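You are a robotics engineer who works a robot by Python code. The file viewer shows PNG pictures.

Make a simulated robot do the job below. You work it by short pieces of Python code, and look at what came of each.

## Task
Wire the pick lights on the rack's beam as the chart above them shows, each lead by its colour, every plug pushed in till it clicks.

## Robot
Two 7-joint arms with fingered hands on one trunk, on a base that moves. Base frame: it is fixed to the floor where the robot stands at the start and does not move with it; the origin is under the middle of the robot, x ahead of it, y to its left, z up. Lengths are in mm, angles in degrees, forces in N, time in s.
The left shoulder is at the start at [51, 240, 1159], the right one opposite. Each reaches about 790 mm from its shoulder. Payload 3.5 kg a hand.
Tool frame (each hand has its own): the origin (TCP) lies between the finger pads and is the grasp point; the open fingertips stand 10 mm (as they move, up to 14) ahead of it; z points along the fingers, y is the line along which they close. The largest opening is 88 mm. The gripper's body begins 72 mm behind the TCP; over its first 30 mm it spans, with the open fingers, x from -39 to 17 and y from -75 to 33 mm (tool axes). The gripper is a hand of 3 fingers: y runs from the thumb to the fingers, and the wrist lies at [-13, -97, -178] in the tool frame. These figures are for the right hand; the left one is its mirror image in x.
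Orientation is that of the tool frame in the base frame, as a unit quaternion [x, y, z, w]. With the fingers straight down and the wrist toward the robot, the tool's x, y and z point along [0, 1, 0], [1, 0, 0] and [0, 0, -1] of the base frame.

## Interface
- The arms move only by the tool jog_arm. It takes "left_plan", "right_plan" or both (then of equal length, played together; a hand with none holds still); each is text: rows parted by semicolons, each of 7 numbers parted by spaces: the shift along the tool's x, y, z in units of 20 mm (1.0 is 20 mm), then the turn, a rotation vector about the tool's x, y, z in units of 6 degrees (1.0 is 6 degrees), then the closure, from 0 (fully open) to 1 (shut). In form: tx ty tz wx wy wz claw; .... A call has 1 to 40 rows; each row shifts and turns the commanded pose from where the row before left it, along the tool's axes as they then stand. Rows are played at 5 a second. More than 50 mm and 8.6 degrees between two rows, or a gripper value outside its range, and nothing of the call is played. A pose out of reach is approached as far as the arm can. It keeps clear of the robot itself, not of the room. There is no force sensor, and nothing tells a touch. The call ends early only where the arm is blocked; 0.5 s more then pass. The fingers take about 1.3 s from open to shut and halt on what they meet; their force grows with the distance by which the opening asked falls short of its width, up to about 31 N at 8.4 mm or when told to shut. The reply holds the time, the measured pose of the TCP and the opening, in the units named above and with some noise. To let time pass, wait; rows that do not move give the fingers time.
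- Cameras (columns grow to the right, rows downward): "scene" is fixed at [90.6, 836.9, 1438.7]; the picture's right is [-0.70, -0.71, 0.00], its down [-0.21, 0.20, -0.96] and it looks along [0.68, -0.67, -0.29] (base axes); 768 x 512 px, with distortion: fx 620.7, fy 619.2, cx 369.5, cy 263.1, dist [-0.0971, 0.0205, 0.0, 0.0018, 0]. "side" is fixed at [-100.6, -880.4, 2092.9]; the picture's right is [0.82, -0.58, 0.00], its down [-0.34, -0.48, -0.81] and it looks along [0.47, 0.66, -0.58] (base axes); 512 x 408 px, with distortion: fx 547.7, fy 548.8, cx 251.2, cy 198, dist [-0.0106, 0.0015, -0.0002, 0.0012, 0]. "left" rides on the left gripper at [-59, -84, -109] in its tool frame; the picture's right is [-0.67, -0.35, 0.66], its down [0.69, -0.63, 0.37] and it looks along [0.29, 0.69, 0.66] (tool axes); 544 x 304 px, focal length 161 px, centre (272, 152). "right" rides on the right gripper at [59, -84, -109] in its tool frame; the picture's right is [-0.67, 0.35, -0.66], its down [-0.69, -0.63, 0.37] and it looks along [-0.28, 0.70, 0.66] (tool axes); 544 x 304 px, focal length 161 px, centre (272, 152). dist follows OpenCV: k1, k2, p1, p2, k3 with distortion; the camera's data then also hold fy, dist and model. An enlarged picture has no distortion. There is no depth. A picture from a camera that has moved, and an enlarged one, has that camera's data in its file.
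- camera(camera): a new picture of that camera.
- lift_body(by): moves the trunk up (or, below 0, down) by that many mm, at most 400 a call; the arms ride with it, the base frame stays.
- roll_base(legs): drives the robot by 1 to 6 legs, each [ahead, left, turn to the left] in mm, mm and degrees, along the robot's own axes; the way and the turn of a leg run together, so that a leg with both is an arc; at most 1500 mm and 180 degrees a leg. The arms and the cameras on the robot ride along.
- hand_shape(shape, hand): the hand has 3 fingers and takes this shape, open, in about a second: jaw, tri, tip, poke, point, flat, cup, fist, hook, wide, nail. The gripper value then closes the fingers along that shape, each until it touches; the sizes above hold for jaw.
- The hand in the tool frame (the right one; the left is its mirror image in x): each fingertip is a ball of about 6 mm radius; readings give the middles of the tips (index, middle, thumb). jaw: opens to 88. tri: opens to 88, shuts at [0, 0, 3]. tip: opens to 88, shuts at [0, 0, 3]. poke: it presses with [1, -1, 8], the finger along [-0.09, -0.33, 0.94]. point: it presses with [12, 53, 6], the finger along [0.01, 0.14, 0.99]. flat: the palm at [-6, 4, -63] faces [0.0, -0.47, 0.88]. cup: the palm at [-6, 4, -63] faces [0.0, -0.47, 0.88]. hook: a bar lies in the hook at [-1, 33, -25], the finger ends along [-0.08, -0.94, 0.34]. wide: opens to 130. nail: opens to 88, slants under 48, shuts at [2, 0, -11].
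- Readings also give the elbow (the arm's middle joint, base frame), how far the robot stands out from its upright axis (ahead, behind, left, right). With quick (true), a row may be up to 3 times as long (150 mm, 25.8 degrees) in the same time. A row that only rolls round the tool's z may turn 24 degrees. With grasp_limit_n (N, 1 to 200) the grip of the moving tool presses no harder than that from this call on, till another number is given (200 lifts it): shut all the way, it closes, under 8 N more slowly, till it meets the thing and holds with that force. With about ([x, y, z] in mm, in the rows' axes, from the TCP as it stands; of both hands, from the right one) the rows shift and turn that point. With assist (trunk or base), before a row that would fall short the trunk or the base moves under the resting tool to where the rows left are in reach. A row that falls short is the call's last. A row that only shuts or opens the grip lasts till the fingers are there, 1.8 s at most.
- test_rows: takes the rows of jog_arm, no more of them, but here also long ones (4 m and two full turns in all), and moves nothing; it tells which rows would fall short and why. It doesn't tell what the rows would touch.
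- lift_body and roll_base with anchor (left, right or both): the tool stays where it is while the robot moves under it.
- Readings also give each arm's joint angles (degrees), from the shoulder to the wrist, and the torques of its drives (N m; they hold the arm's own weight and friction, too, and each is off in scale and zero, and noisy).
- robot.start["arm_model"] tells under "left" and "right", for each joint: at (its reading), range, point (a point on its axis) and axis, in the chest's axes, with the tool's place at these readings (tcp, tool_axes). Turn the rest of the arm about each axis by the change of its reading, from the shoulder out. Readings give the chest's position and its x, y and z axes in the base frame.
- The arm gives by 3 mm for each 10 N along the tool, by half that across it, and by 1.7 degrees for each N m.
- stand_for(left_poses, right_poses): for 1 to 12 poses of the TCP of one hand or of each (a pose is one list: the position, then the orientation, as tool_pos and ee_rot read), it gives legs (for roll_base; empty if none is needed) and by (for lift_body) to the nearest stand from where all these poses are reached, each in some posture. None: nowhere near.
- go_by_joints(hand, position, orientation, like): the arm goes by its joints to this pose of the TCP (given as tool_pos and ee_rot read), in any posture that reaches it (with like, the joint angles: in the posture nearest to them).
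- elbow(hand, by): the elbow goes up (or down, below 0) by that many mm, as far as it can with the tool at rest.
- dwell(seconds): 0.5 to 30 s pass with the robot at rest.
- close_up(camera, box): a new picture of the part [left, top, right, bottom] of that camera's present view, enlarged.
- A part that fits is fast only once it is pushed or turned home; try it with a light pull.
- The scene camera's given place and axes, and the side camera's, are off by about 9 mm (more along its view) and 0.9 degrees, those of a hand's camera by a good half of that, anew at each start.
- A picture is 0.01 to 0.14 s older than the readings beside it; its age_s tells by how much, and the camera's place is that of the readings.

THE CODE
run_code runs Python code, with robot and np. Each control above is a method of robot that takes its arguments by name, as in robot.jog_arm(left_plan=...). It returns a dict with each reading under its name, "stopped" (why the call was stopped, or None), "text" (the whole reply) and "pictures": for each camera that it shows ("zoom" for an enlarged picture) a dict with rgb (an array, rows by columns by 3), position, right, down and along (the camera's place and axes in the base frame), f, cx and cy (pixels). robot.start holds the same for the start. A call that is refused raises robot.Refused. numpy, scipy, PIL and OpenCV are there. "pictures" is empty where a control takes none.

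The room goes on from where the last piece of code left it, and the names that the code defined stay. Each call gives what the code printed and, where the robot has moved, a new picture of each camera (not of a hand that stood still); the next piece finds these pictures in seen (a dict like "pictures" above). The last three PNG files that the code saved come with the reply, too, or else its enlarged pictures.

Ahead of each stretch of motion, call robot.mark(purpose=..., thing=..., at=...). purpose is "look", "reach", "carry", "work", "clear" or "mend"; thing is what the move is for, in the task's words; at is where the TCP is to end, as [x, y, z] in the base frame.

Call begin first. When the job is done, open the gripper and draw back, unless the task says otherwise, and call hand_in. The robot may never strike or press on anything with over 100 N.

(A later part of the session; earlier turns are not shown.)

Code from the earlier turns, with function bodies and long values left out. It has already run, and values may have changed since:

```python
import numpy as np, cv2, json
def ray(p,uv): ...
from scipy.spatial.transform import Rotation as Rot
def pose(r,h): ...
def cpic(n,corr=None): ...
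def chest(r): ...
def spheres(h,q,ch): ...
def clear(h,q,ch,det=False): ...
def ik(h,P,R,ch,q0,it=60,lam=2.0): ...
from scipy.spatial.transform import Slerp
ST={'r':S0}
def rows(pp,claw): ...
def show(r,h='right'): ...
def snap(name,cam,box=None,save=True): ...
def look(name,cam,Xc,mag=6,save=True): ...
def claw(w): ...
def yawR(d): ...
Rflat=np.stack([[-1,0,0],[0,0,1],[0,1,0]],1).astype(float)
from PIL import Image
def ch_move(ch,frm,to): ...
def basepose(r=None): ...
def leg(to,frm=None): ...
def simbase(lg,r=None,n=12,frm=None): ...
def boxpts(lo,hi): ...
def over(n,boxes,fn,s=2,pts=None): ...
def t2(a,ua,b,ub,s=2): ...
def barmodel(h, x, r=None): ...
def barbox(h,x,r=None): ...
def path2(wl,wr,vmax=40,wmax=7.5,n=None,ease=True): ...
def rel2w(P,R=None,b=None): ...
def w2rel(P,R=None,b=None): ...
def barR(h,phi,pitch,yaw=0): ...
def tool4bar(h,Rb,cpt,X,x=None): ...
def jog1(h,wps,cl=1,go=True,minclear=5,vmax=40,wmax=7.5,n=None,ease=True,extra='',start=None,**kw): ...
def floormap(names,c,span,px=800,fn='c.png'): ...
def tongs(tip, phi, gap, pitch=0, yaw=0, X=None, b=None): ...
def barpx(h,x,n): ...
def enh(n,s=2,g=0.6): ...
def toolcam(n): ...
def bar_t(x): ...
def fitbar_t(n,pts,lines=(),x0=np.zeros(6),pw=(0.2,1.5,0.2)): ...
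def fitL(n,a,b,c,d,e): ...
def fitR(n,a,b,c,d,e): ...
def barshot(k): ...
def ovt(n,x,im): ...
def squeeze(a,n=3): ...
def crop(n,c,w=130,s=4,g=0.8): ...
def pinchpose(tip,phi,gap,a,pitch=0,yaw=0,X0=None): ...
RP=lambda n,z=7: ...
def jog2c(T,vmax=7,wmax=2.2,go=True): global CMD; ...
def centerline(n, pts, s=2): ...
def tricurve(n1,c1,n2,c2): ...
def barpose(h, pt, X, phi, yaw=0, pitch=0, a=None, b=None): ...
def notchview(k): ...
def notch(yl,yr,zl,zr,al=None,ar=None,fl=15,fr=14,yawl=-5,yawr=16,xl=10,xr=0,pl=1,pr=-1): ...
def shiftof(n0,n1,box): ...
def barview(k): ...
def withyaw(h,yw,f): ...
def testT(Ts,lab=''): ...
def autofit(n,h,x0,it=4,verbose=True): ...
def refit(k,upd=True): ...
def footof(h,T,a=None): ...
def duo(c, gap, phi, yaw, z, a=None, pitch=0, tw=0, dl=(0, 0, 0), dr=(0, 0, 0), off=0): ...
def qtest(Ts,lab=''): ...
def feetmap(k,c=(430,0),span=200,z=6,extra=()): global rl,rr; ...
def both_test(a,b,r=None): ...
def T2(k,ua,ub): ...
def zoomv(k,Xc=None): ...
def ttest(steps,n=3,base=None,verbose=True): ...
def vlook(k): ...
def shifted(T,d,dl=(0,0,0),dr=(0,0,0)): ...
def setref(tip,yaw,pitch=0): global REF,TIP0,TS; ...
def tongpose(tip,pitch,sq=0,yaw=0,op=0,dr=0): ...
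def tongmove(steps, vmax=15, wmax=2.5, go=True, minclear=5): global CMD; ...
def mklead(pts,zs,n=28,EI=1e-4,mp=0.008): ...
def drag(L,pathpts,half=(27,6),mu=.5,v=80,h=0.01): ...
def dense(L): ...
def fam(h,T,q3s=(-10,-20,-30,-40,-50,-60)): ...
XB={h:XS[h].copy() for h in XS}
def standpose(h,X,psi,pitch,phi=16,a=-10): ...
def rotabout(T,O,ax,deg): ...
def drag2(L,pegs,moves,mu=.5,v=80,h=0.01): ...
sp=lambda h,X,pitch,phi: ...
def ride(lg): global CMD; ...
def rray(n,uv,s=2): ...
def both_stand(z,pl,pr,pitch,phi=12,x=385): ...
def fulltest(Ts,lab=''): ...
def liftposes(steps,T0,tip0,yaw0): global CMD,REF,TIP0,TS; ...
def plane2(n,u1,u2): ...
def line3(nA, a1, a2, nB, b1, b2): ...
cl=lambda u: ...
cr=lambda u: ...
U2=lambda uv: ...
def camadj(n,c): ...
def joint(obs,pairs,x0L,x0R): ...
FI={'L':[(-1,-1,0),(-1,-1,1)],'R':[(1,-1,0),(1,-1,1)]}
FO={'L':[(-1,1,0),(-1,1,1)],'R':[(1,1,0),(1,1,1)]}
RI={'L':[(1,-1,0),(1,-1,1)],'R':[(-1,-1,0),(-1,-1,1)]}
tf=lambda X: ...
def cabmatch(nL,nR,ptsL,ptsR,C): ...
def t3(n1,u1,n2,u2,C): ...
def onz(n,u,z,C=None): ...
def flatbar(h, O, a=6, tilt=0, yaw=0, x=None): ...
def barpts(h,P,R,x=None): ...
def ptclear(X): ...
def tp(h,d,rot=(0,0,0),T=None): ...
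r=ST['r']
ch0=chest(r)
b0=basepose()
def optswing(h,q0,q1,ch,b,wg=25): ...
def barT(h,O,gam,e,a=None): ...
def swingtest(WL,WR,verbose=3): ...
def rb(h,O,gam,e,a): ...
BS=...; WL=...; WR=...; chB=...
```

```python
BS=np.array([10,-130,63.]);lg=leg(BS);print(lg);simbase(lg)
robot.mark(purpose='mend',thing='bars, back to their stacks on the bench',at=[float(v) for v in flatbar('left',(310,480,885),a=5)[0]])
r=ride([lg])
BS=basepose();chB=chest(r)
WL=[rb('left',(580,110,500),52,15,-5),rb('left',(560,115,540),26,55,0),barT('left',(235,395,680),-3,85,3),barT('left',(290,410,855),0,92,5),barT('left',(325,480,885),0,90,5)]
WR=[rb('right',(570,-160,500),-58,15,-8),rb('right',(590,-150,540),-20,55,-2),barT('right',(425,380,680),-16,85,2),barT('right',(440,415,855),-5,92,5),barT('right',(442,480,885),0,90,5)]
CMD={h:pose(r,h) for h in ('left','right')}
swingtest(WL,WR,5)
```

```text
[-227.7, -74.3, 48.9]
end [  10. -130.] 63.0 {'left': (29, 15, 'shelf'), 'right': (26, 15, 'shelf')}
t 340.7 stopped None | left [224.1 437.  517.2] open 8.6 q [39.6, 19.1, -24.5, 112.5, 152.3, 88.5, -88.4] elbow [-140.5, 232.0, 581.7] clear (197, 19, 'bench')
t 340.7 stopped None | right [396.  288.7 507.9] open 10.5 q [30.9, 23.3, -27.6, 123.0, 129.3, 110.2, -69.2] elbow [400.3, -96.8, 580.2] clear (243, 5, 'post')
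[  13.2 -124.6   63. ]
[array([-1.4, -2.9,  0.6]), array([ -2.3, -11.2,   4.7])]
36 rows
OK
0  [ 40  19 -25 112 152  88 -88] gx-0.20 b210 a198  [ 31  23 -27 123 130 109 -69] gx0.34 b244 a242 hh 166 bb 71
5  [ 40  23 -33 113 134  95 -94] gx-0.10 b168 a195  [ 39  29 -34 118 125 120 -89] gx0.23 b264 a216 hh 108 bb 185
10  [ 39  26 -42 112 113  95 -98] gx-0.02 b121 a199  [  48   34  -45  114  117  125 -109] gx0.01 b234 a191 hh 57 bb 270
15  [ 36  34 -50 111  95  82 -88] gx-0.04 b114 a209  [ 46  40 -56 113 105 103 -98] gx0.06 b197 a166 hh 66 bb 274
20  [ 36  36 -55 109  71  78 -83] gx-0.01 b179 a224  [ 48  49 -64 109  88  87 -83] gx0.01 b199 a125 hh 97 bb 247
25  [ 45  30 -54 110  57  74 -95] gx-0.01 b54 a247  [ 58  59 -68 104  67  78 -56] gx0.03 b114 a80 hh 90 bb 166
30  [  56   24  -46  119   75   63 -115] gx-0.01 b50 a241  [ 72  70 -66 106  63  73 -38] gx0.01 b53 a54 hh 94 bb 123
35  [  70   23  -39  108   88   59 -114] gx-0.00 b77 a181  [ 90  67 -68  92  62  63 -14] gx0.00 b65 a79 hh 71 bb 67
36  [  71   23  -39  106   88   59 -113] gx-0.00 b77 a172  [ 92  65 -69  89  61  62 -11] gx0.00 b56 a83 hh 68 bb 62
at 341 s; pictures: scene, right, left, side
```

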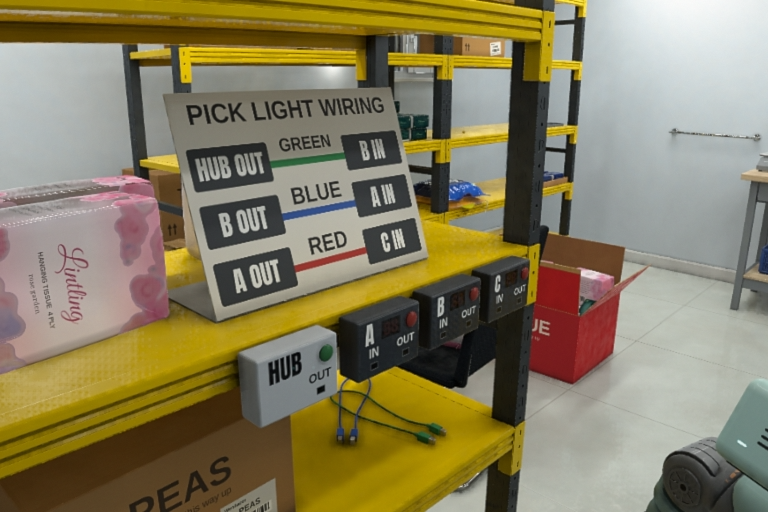

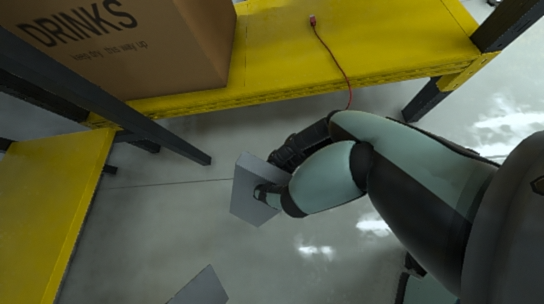

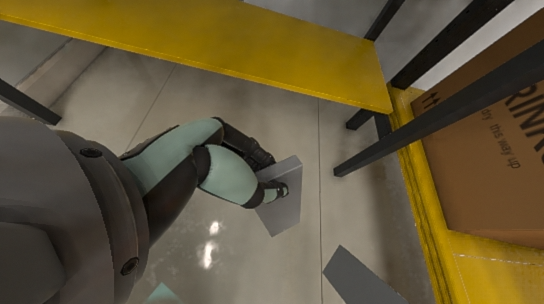

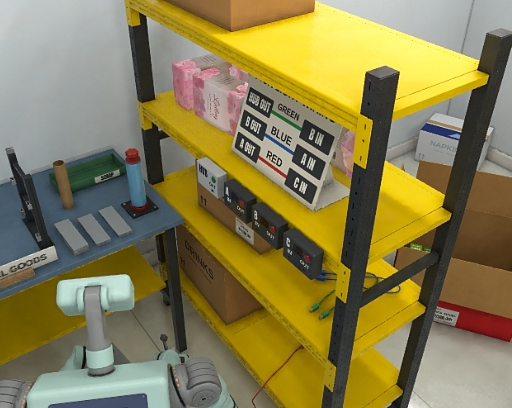

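```python
look('Rred1','right',np.array([935,180,306.]),6,save=False)
print(onz('Rred1',(544,304),306))
a,b=path2([CMD['left']]+WL,[CMD['right']]+WR,30,6)
r=robot.jog_arm(left_plan=rows(a,1),right_plan=rows(b,1));show(r,'left');show(r,'right');CMD={'left':WL[-1],'right':WR[-1]}
for h in CMD:print(pose(r,h)[0]-CMD[h][0],r[h+'_fingertips'])
XB['left'][3]=XB['right'][3]=5
barview('d0')
Image.fromarray(enh('Rred1',s=1,g=0.8)).save('c.png')
```

```text
[911.5 182.8 306. ]
t 348.9 stopped None | left [325.6 472.7 884.5] open 7.7 q [71.0, 22.9, -38.4, 107.3, 89.5, 58.1, -114.7] elbow [-47.1, 347.9, 660.1] clear (176, 20, 'bench')
t 348.9 stopped None | right [445.1 477.7 884.3] open 9.2 q [92.4, 65.3, -68.9, 89.5, 62.6, 62.2, -12.3] elbow [583.6, 46.4, 830.6] clear (83, 5, 'shelf')
[-0.4 -0.8 -0.6] [[-4.6, 9.9, 3.7], [10.9, 8.8, 3.3], [1.0, -10.8, 2.4]]
[ 2.3  1.4 -0.8] [[5.6, 8.6, 2.7], [-9.4, 10.1, 2.7], [-0.1, -11.3, 2.4]]
at 349 s; pictures: scene, right, left, side, a.png, b.png, c.png
```

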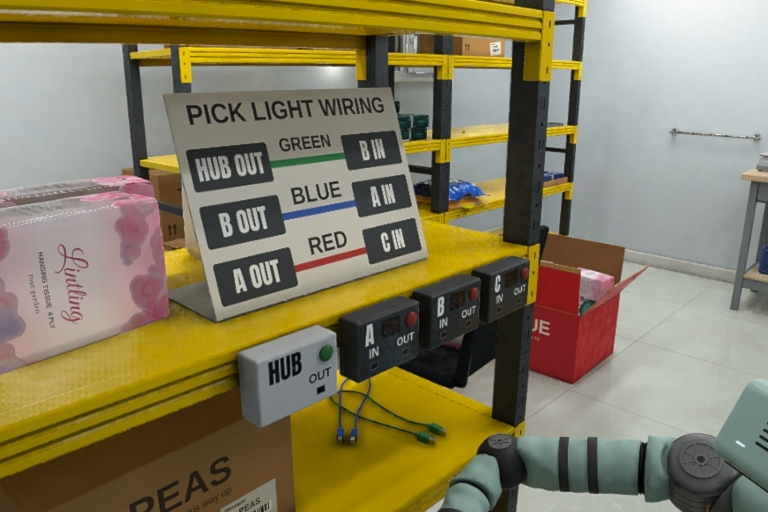

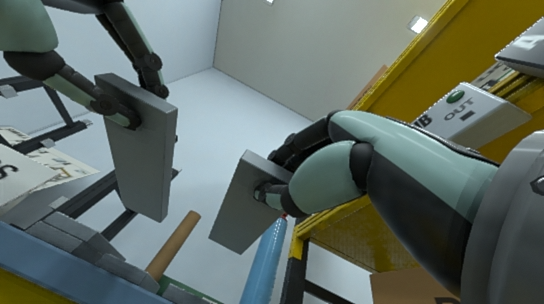

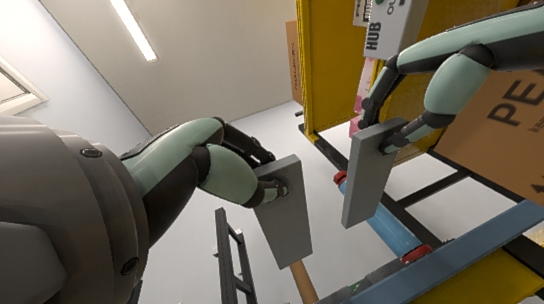

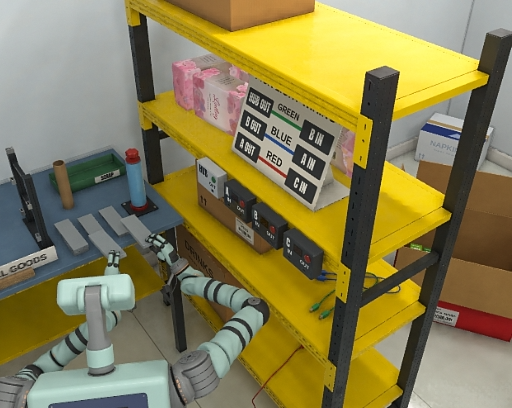

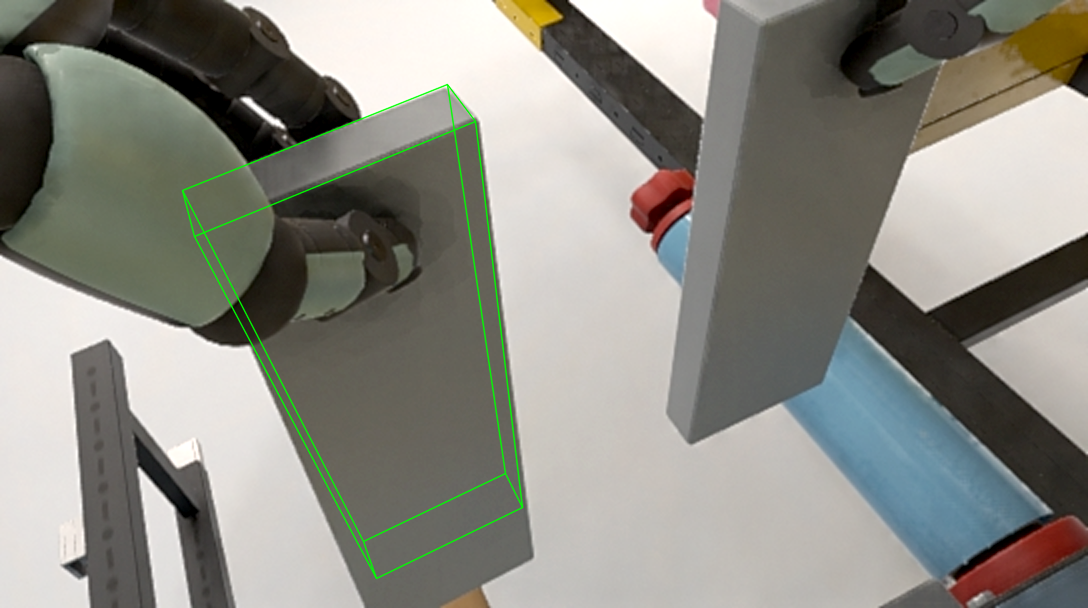

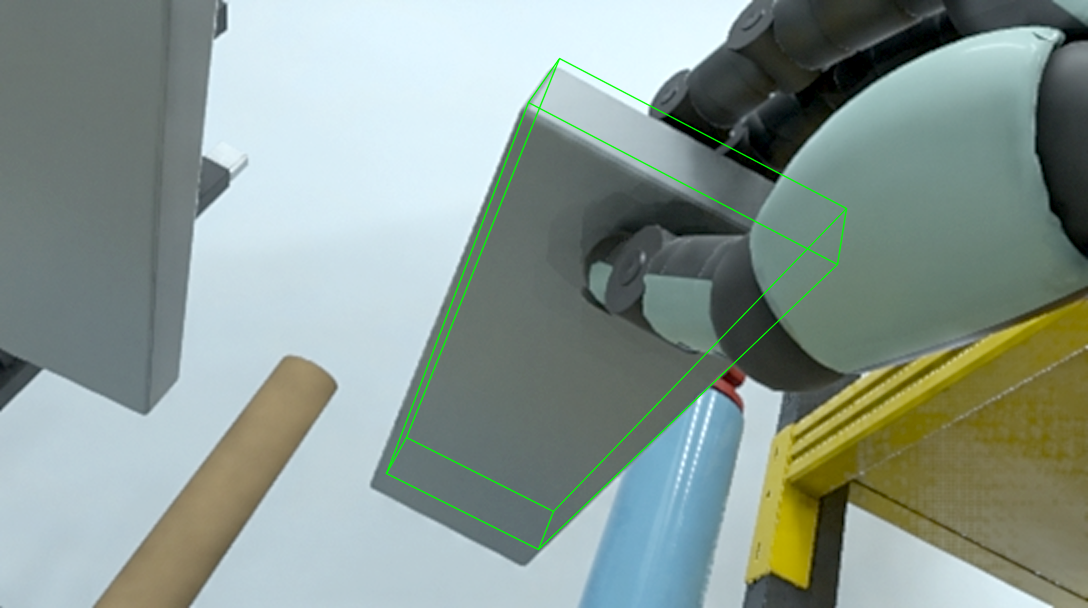

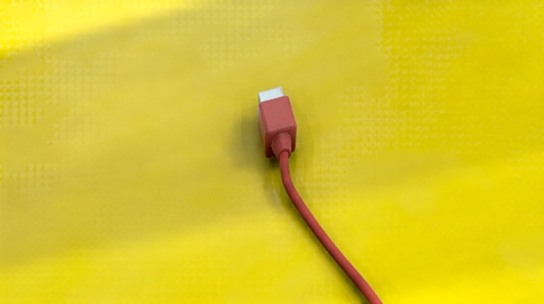

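```python
XB['left']=fitbar_t('Ld0',[(FO['L'][0],(448,85)),(FI['L'][0],(479,122)),(FI['L'][1],(534,560))],[(*RI['L'],(250,345)),(*RI['L'],(366,608)),(FI['L'][1],RI['L'][1],(441,608))],x0=XB['left'])
XB['right']=fitbar_t('Rd0',[(FO['R'][0],(558,61)),(FI['R'][0],(524,105)),(FI['R'][1],(370,486)),(RI['R'][1],(524,566))],[(*RI['R'],(731,372))],x0=XB['right'])
for h in ('left','right'):
    O,G_=barmodel(h,XB[h]);print(h,O,G_.round(3).tolist())
snap('Ld0w','left',save=False);snap('Rd0w','right',save=False)
low=[boxpts((x-27.3,y0,801.5),(x+27.3,y0+187,814)) for x,y0 in ((348.6,652.5),(436,654))]
look('Ld0s','left',np.array([392,680,810.]),3,save=False);look('Rd0s','right',np.array([392,680,810.]),3,save=False)
over('Ld0s',low,'a.png');over('Rd0s',low,'b.png')
snap('S_d','side',[40,190,160,286],save=False);over('S_d',low+[barbox(h,XB[h]) for h in XB],'c.png')
```

```text
Ld0 [ 4.8 -1.4  3.  10.1 36.  -3.6] res [ 0.6  1.3 -1.1 -1.3 -0.4  0.5  0.5  0.4 -0.5]
Rd0 [ -0.8  -1.7   1.6   6.3 -22.1   0.2] res [-0.2  0.4  1.1 -0.2  0.4 -0.   0.   0.2 -1.4]
left [325.1 480.5 883.8] [[-0.999, -0.008, -0.032], [-0.032, 0.096, 0.995], [-0.004, 0.995, -0.096]]
right [444.1 482.4 883. ] [[-1.0, 0.02, -0.005], [-0.004, 0.026, 1.0], [0.02, 0.999, -0.026]]
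at 349 s; pictures: a.png, b.png, c.png
```

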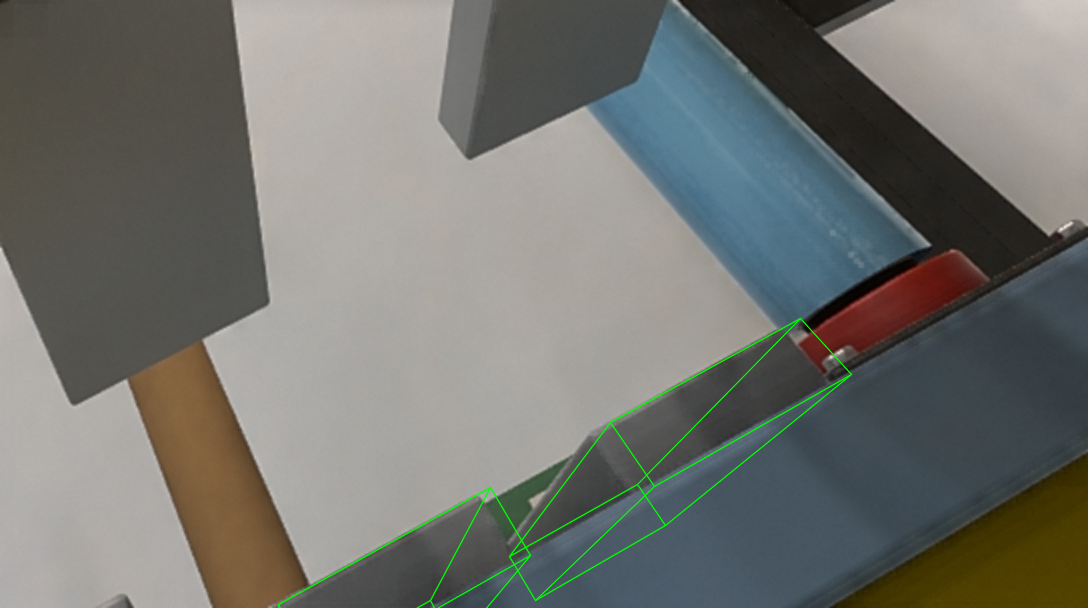

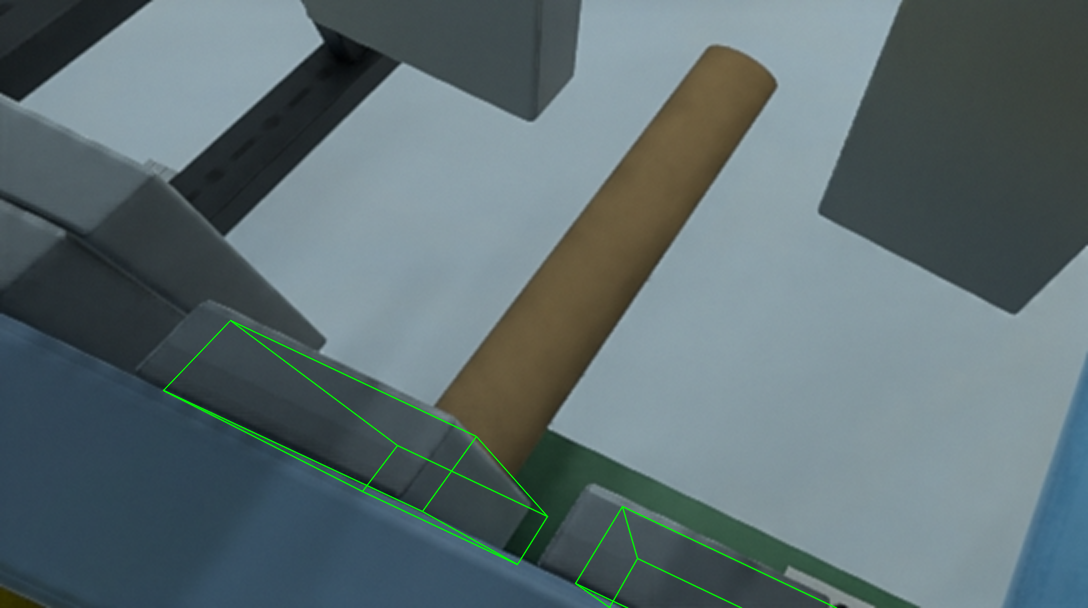

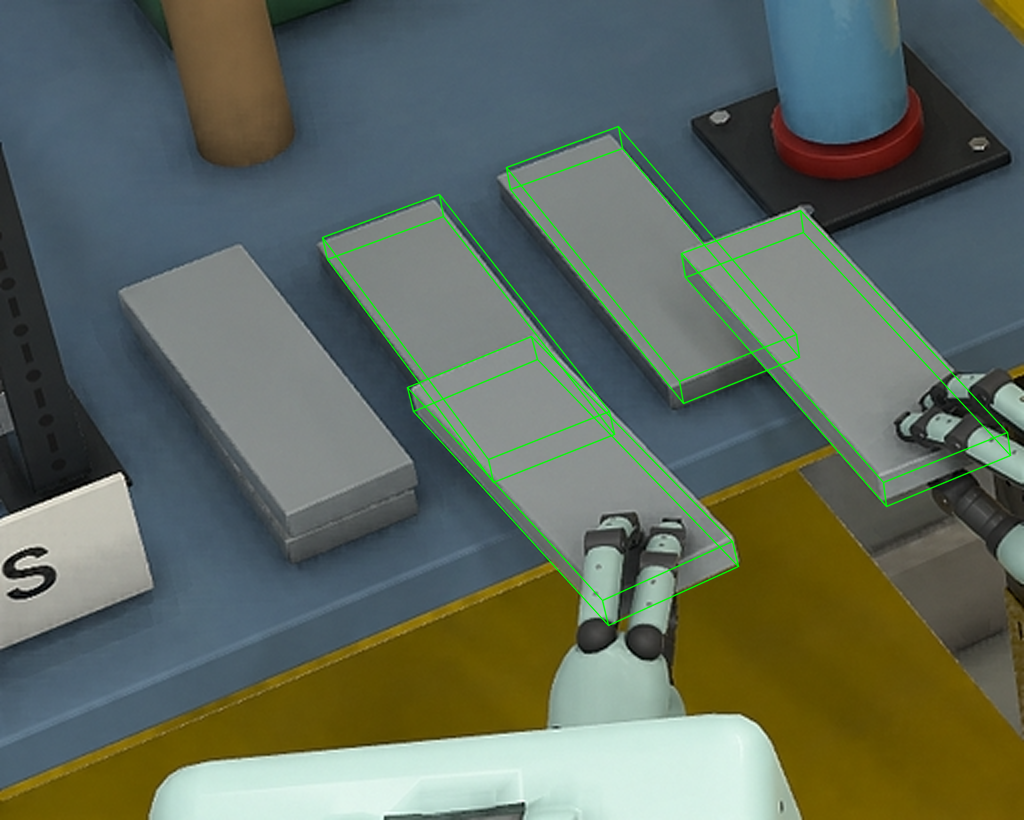

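```python
print(t2('Ld0s',(484,500),'Rd0s',(452,418)),t2('Ld0s',(593,433),'Rd0s',(591,485)))
print('held bars: R far corner',t2('Ld0',(690,444),'Rd0',(370,486)),barbox('right',XB['right'])[[1,3,5,7]].round(1).tolist())
print('L far corner',t2('Ld0',(534,560),'Rd0',(146,415)),barbox('left',XB['left'])[[1,3,5,7]].round(1).tolist())
```

```text
(array([371.4, 644.6, 813.2]), [1.3, 1.3]) (array([401.8, 647.4, 813.8]), [0.6, 0.6])
held bars: R far corner (array([414.2, 640.6, 872.6]), [0.8, 0.8]) [[470.5, 645.3, 872.3], [470.7, 645.6, 884.3], [415.9, 645.1, 873.4], [416.1, 645.4, 885.4]]
L far corner (array([347.2, 636.1, 861.9]), [1.2, 1.2]) [[347.2, 642.9, 862.3], [347.1, 644.1, 874.2], [292.6, 641.2, 862.0], [292.5, 642.3, 874.0]]
at 349 s; pictures: none, as the robot has not moved
```

```python
HX={'left':345.5,'right':432.};HY={'left':607,'right':604.5}
Ws=[{h:flatbar(h,(HX[h]+dx*(1 if h=='right' else -1),HY[h]+dy,z),a=None,tilt=t) for h in HX} for dx,dy,z,t in ((6,-45,855,0),(0,-4,833,-0.5),(0,0,820,-0.5))]
robot.mark(purpose='mend',thing='bars, back on their stacks on the bench',at=[float(v) for v in Ws[-1]['left'][0]])
r=jog2c(Ws,vmax=16,wmax=3)
if r:
    look('Ld1','left',np.array([360,650,818.]),2.5,save=False);look('Rd1','right',np.array([420,650,818.]),2.5,save=False)
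    over('Ld1',[],'a.png');over('Rd1',[],'b.png')
    low=[boxpts((x-27.3,y0,801.5),(x+27.3,y0+187,814)) for x,y0 in ((345.5,651),(432,653))]
    snap('S_d','side',[40,190,160,286],save=False);over('S_d',[],'c.png')
```

```text
11 rows; room (37, 20, 'bench', 'L', 11) hand-hand 45 margin 30 qL [ 81.  29. -47.  71.  66.  61. -70.] qR [101.  31. -78.  32.  45.  77.   6.]
t 351.5 stopped None | left [345.3 600.4 818.3] open 8.1 q [80.6, 29.5, -45.9, 72.5, 66.5, 59.7, -70.0] elbow [-46.7, 386.0, 709.2] clear (38, 20, 'bench')
t 351.5 stopped None | right [434.1 602.9 820.9] open 9.7 q [101.2, 31.1, -76.3, 31.6, 43.5, 76.2, 6.3] elbow [457.1, 177.3, 794.8] clear (44, 20, 'bench')
   err left [ 0.9  1.  -1.7] [ 0.1 -0.5  0.3] [[-5.2, 9.6, 3.4], [10.9, 8.8, 3.3], [1.2, -10.8, 1.9]] [11.94, 3.22, 4.11, 1.94, -0.12, 0.2, 0.1]
   err right [ 3.3  0.4 -0.3] [-0.2 -0.1  0.2] [[5.6, 8.6, 2.7], [-8.1, 9.7, 3.0], [1.0, -10.4, 1.2]] [22.67, 3.57, 3.18, 0.13, 0.42, 0.37, 0.04]
at 352 s; pictures: scene, right, left, side, a.png, b.png, c.png
```

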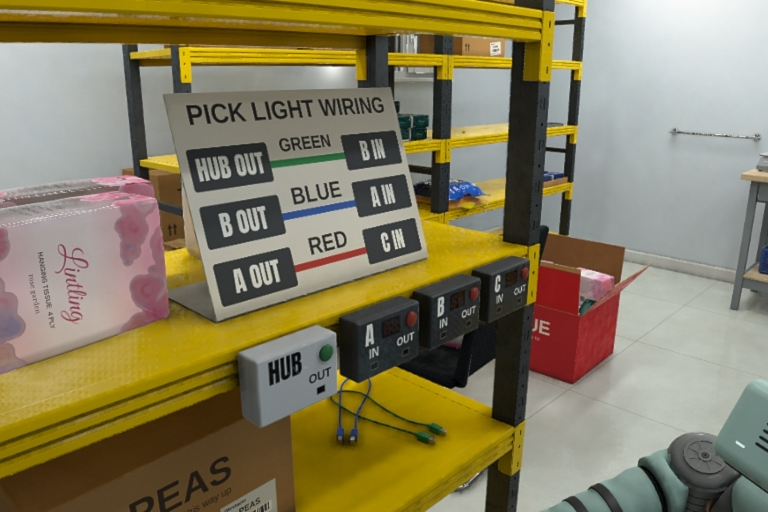

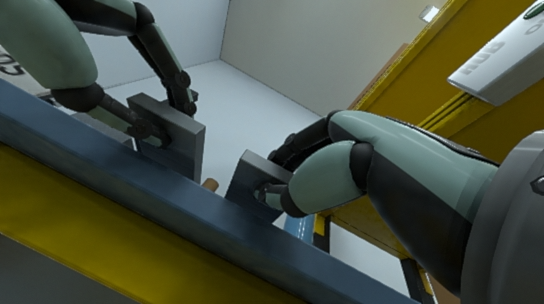

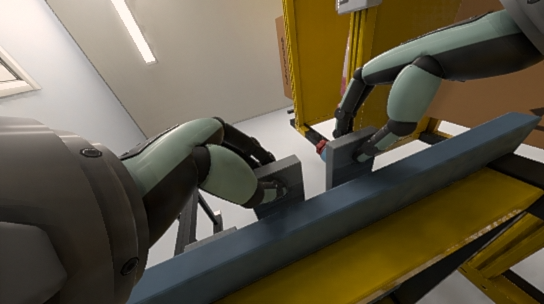

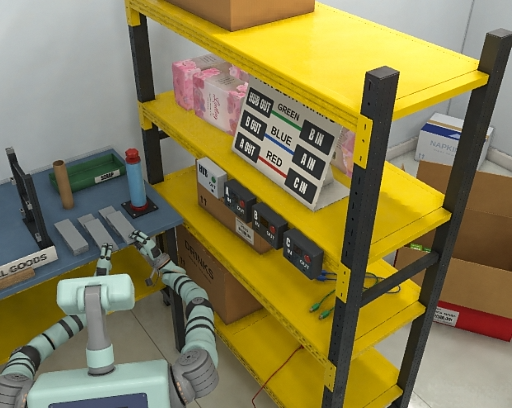

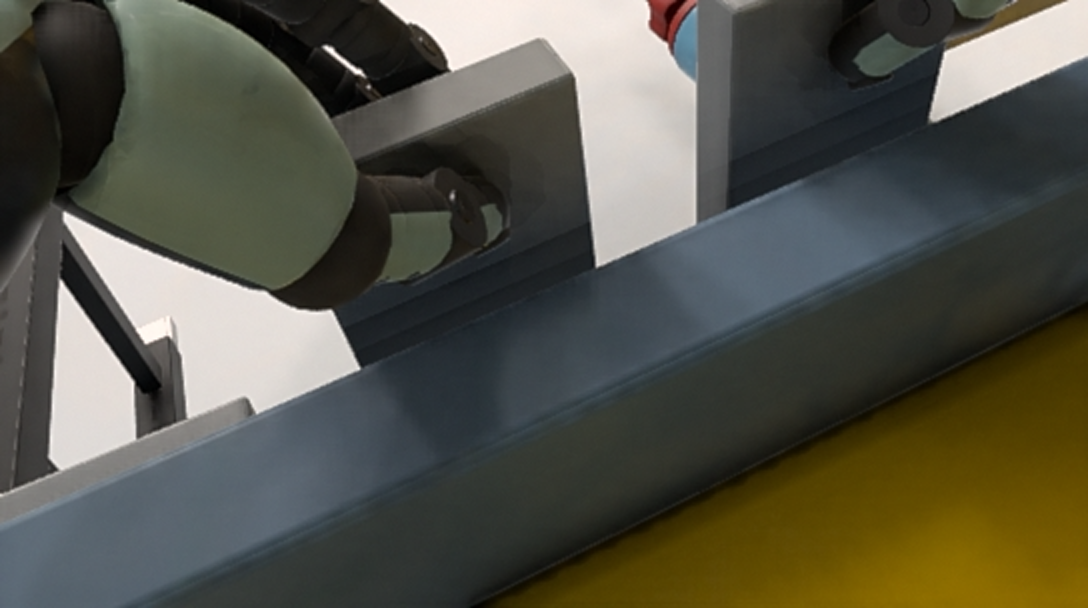

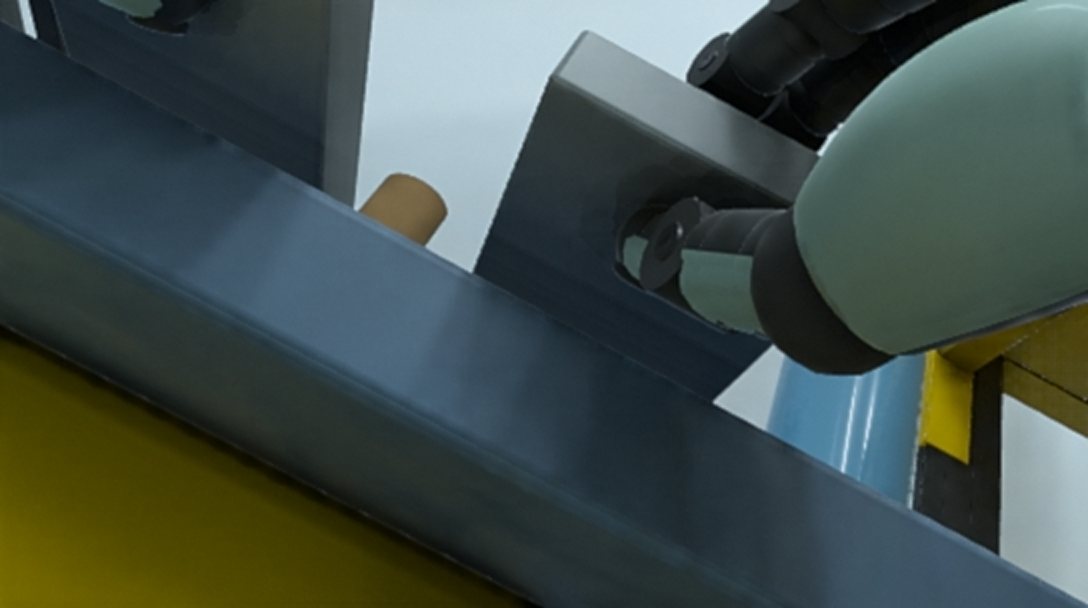

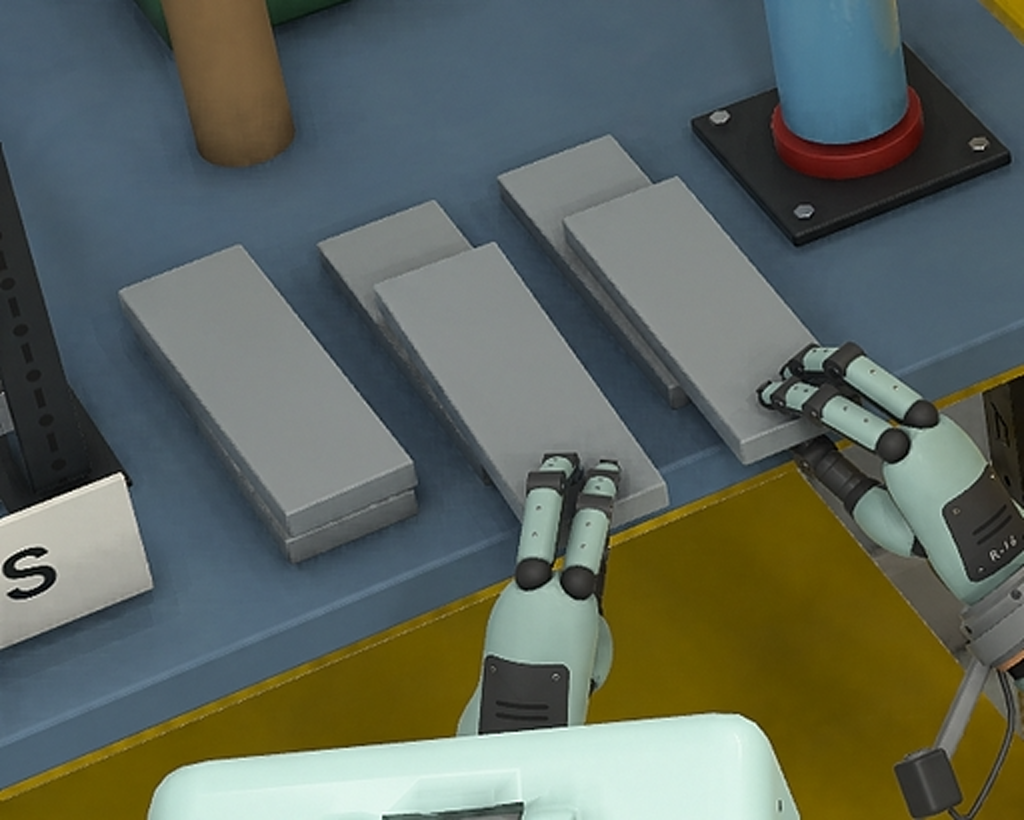

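```python
def tipT(h,X,R,w): return np.array(X,float)-R@np.array([9*(1 if h=='left' else -1),w/2+6,4]),R
r=ST['r'];CMD={h:Ws[-1][h] for h in HX}
def Rpush(h,pit):
    z=CMD[h][1][:,2];yw_=np.degrees(np.arctan2(-z[0],z[1]));yw_=np.clip(yw_,-30,30)
    return yawR(yw_)@Rot.from_euler('x',-pit,degrees=True).as_matrix()@Rflat
NX={'left':346.,'right':433.};NY={'left':583.5,'right':581};EY={'left':644.5,'right':646}
def segs(keys,n):
    # keys: list of (pose,claw); n: rows per leg
    pp=[keys[0][0]];cl=[]
    for (a,ca),(b,cb),k in zip(keys,keys[1:],n):
        sl=Slerp([0,1],Rot.from_matrix([a[1],b[1]]))
        for t in np.arange(1,k+1)/k:pp.append((a[0]+(b[0]-a[0])*t,sl(t).as_matrix()));cl.append(ca+(cb-ca)*t)
    return pp,cl
PL={}
for h in HX:
    P,R=CMD[h];x,y=NX[h],NY[h]
    keys=[((P,R),claw(34)),((P+[0,-2,0],R),claw(34)),(tipT(h,(x,y-6,846),Rpush(h,14),56),claw(56)),(tipT(h,(x,y-18,836),Rpush(h,33),80),claw(80)),(tipT(h,(x,y-13,821.5),Rpush(h,40),80),claw(80)),(tipT(h,(x,y-6,821),Rpush(h,40),80),claw(80)),(tipT(h,(x,EY[h]-6,821),Rpush(h,40),80),claw(80)),(tipT(h,(x,EY[h],821),Rpush(h,40),80),claw(80))]
    PL[h]=segs(keys,[3,4,3,3,2,6,2])
both_test(PL['left'][0],PL['right'][0])
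print(robot.test_rows(left_plan=rows(*PL['left']),right_plan=rows(*PL['right']))['text'][:600])
for h in HX:
    print(h,[ (P+R@[0,-(88*(1-c))/2-6,3]).round().tolist() for (P,R),c in list(zip(PL[h][0][1:],PL[h][1]))[::3]])
```

```text
23 rows; room (27, 19, 'bench', 'L', 23) hand-hand 41 margin 17 qL [  79.   21.  -24.   89.  142.   66. -150.] qR [ 121.   48. -105.   56.   52.   29.   42.]
every row is in reach
left fingertips at the last pose, as now bent (base frame): [[346.0, 617.0, 794.0], [332.0, 625.0, 793.0], [334.0, 608.0, 778.0]]
right fingertips at the last pose, as now bent (base frame): [[430.0, 618.0, 793.0], [442.0, 624.0, 794.0], [439.0, 608.0, 779.0]]
left [[347.0, 605.0, 798.0], [347.0, 593.0, 793.0], [345.0, 558.0, 780.0], [328.0, 517.0, 759.0], [324.0, 514.0, 752.0], [324.0, 531.0, 751.0], [324.0, 562.0, 751.0], [324.0, 585.0, 751.0]]
right [[431.0, 604.0, 799.0], [431.0, 592.0, 794.0], [431.0, 555.0, 780.0], [444.0, 512.0, 759.0], [447.0, 509.0, 752.0], [447.0, 527.0, 751.0], [447.0, 559.0, 751.0], [447.0, 584.0, 751.0]]
at 352 s; pictures: scene, side
```

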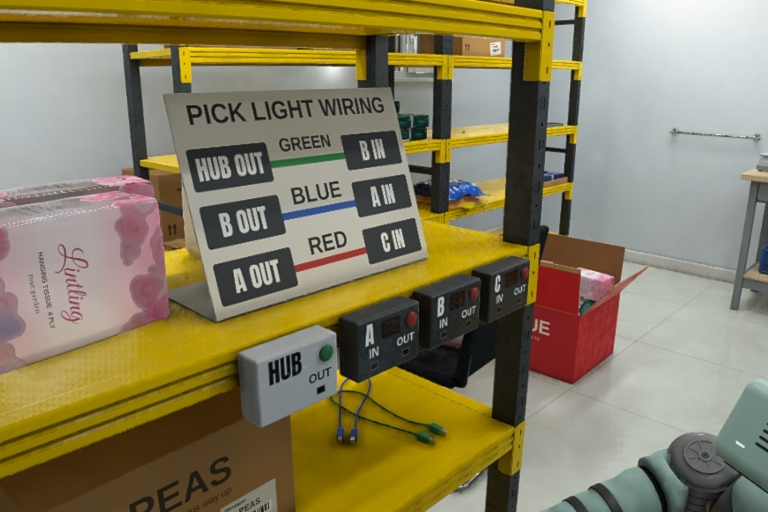

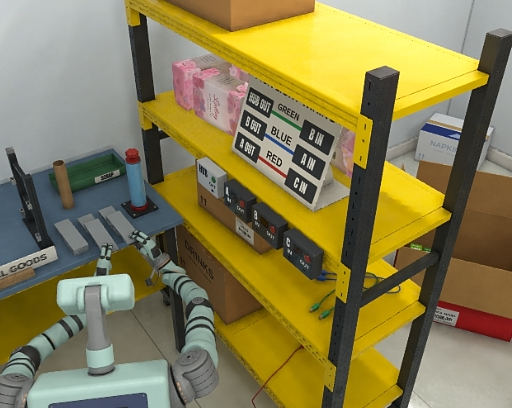

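```python
robot.mark(purpose='mend',thing='bars: let go and push them home on their stacks',at=[float(v) for v in PL['left'][0][-1][0]])
k=13
r=robot.jog_arm(left_plan=rows(PL['left'][0][:k+1],PL['left'][1][:k]),right_plan=rows(PL['right'][0][:k+1],PL['right'][1][:k]));show(r,'left');show(r,'right')
for h in HX:
    CMD[h]=PL[h][0][k];P,R=pose(r,h);print(h,P-CMD[h][0],(P+np.array(r[h+'_fingertips'])@R.T).round(1).tolist())
snap('S_d','side',[40,190,160,286],save=False);over('S_d',[],'c.png')
look('Ld1','left',np.array([346,585,820.]),2.5,save=False);look('Rd1','right',np.array([433,585,820.]),2.5,save=False)
over('Ld1',[],'a.png');over('Rd1',[],'b.png')
```

```text
t 355.5 stopped None | left [337.9 537.4 788. ] open 80.6 q [77.3, 21.3, -31.6, 103.1, 133.8, 82.7, -152.4] elbow [-26.1, 362.3, 685.1] clear (90, 19, 'bench')
t 355.5 stopped None | right [437.9 536.5 788.6] open 81.4 q [113.5, 65.4, -89.9, 83.8, 64.9, 16.3, 23.1] elbow [569.2, 75.1, 907.3] clear (95, 19, 'bench')
left [ 0.4 -0.3 -0.8] [[358.6, 562.5, 819.9], [345.5, 568.9, 820.7], [323.0, 512.5, 751.5]]
right [ 0.9  2.1 -0.2] [[420.1, 564.1, 821.7], [435.4, 569.7, 821.9], [449.3, 509.9, 751.1]]
at 356 s; pictures: scene, right, left, side, c.png, a.png, b.png
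```

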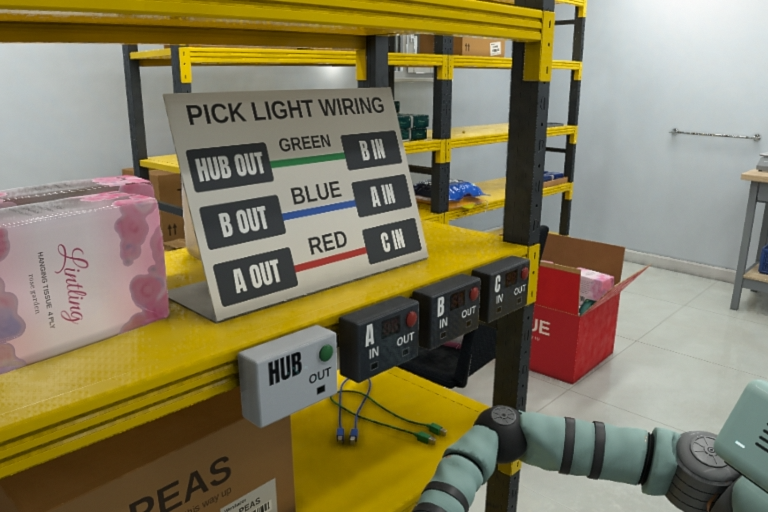

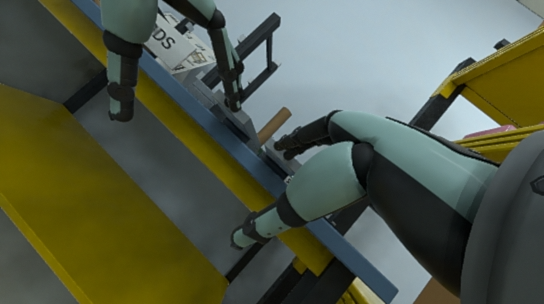

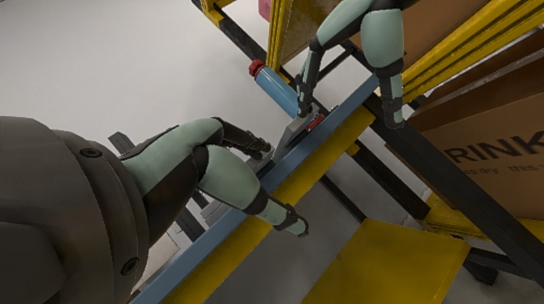

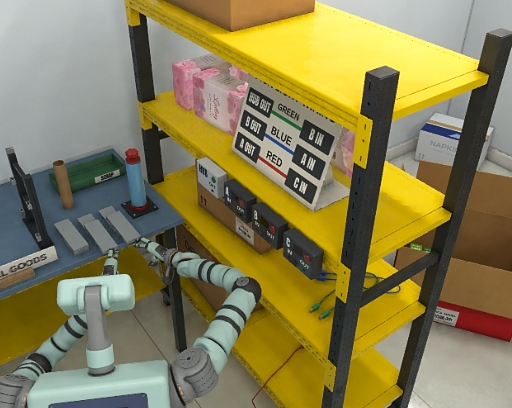

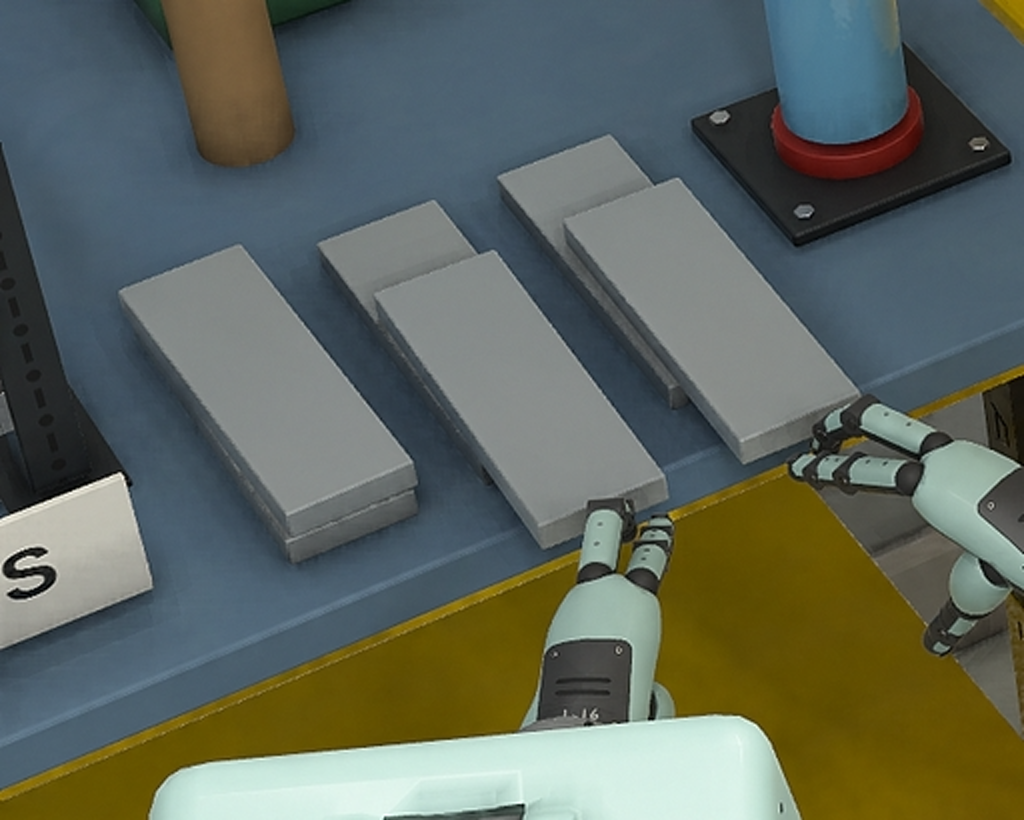

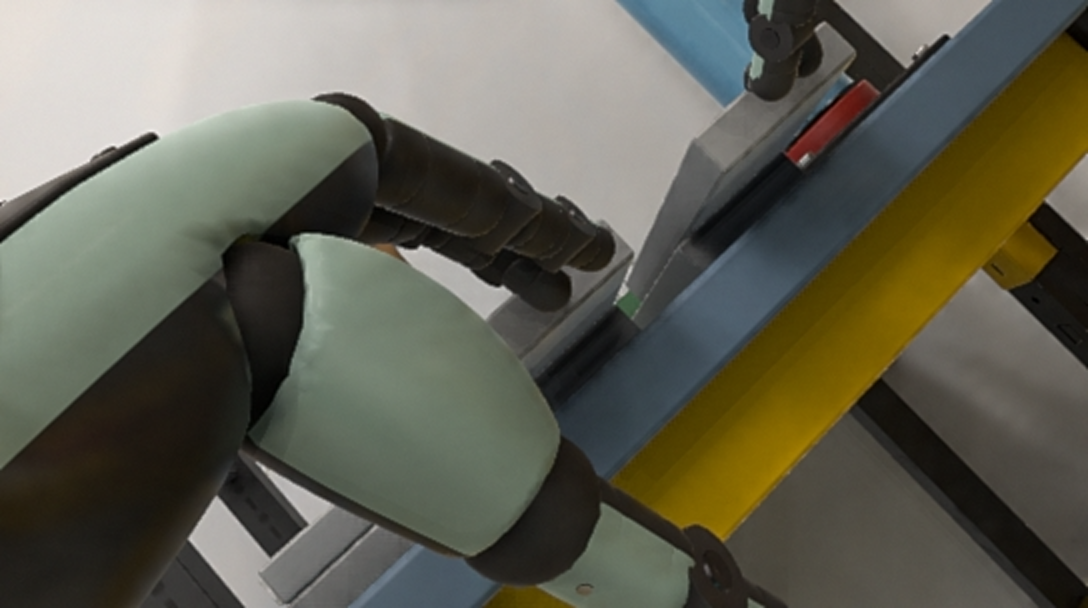

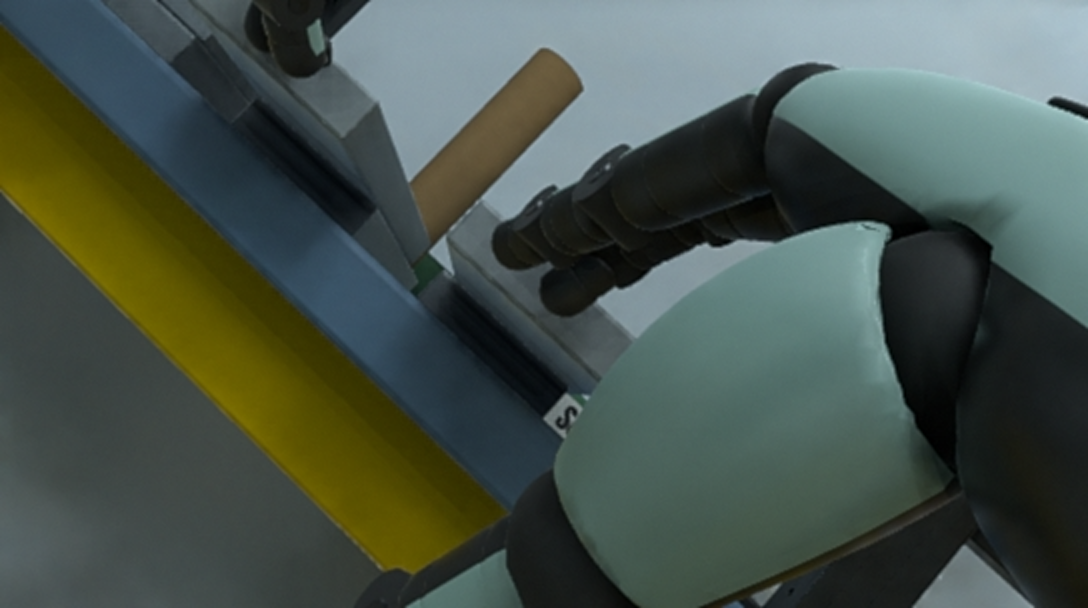

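```python
PP2={}
for h in HX:
    R=Rpush(h,40);R=PL[h][0][k][1];x={'left':346,'right':434}[h];x2={'left':346,'right':431.5}[h];dy={'left':0.5,'right':-1.5}[h]
    keys=[(CMD[h],claw(80))]+[(tipT(h,X,R,80),claw(80)) for X in ((x,NY[h]-6+dy,821.5),(x2,EY[h]-6+dy,821.5),(x2,EY[h]+dy,821.5),(x2,EY[h]+dy,821.5),(x2,EY[h]-40,835))]
    PP2[h]=segs(keys,[2,6,2,1,3])
r=robot.jog_arm(left_plan=rows(*PP2['left']),right_plan=rows(*PP2['right']));show(r,'left');show(r,'right')
for h in HX:CMD[h]=PP2[h][0][-1]
snap('S_d','side',[40,190,160,286],save=False);over('S_d',[],'c.png')
snap('scn','scene',save=False);snap('sid','side',save=False)
bb=np.array([138,64.1,14.1])
for uv in ((513,405),(553,436),(585,313),(620,335)):
    o,d=ray(cpic('scn'),uv);o2=w2rel(o,b=bb);d2=yawR(-bb[2])@d
    print(uv,[(o2+d2*(y-o2[1])/d2[1]).round() for y in (100,80)])
```

```text
t 358.8 stopped None | left [337.  570.9 801.9] open 80.6 q [80.7, 23.7, -29.8, 98.1, 139.6, 78.1, -150.9] elbow [-24.9, 376.9, 704.2] clear (68, 19, 'bench')
t 358.8 stopped None | right [438.3 575.4 802.8] open 81.4 q [121.0, 58.0, -99.1, 72.3, 59.5, 21.1, 33.1] elbow [542.0, 114.1, 921.1] clear (69, 19, 'bench')
(513, 405) [array([ 351.,  100., 1067.]), array([ 357.,   80., 1055.])]
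(553, 436) [array([ 300.,  100., 1039.]), array([ 304.,   80., 1027.])]
(585, 313) [array([ 278.,  100., 1200.]), array([ 282.,   80., 1192.])]
(620, 335) [array([ 240.,  100., 1182.]), array([ 242.,   80., 1174.])]
at 359 s; pictures: scene, right, left, side, c.png
```

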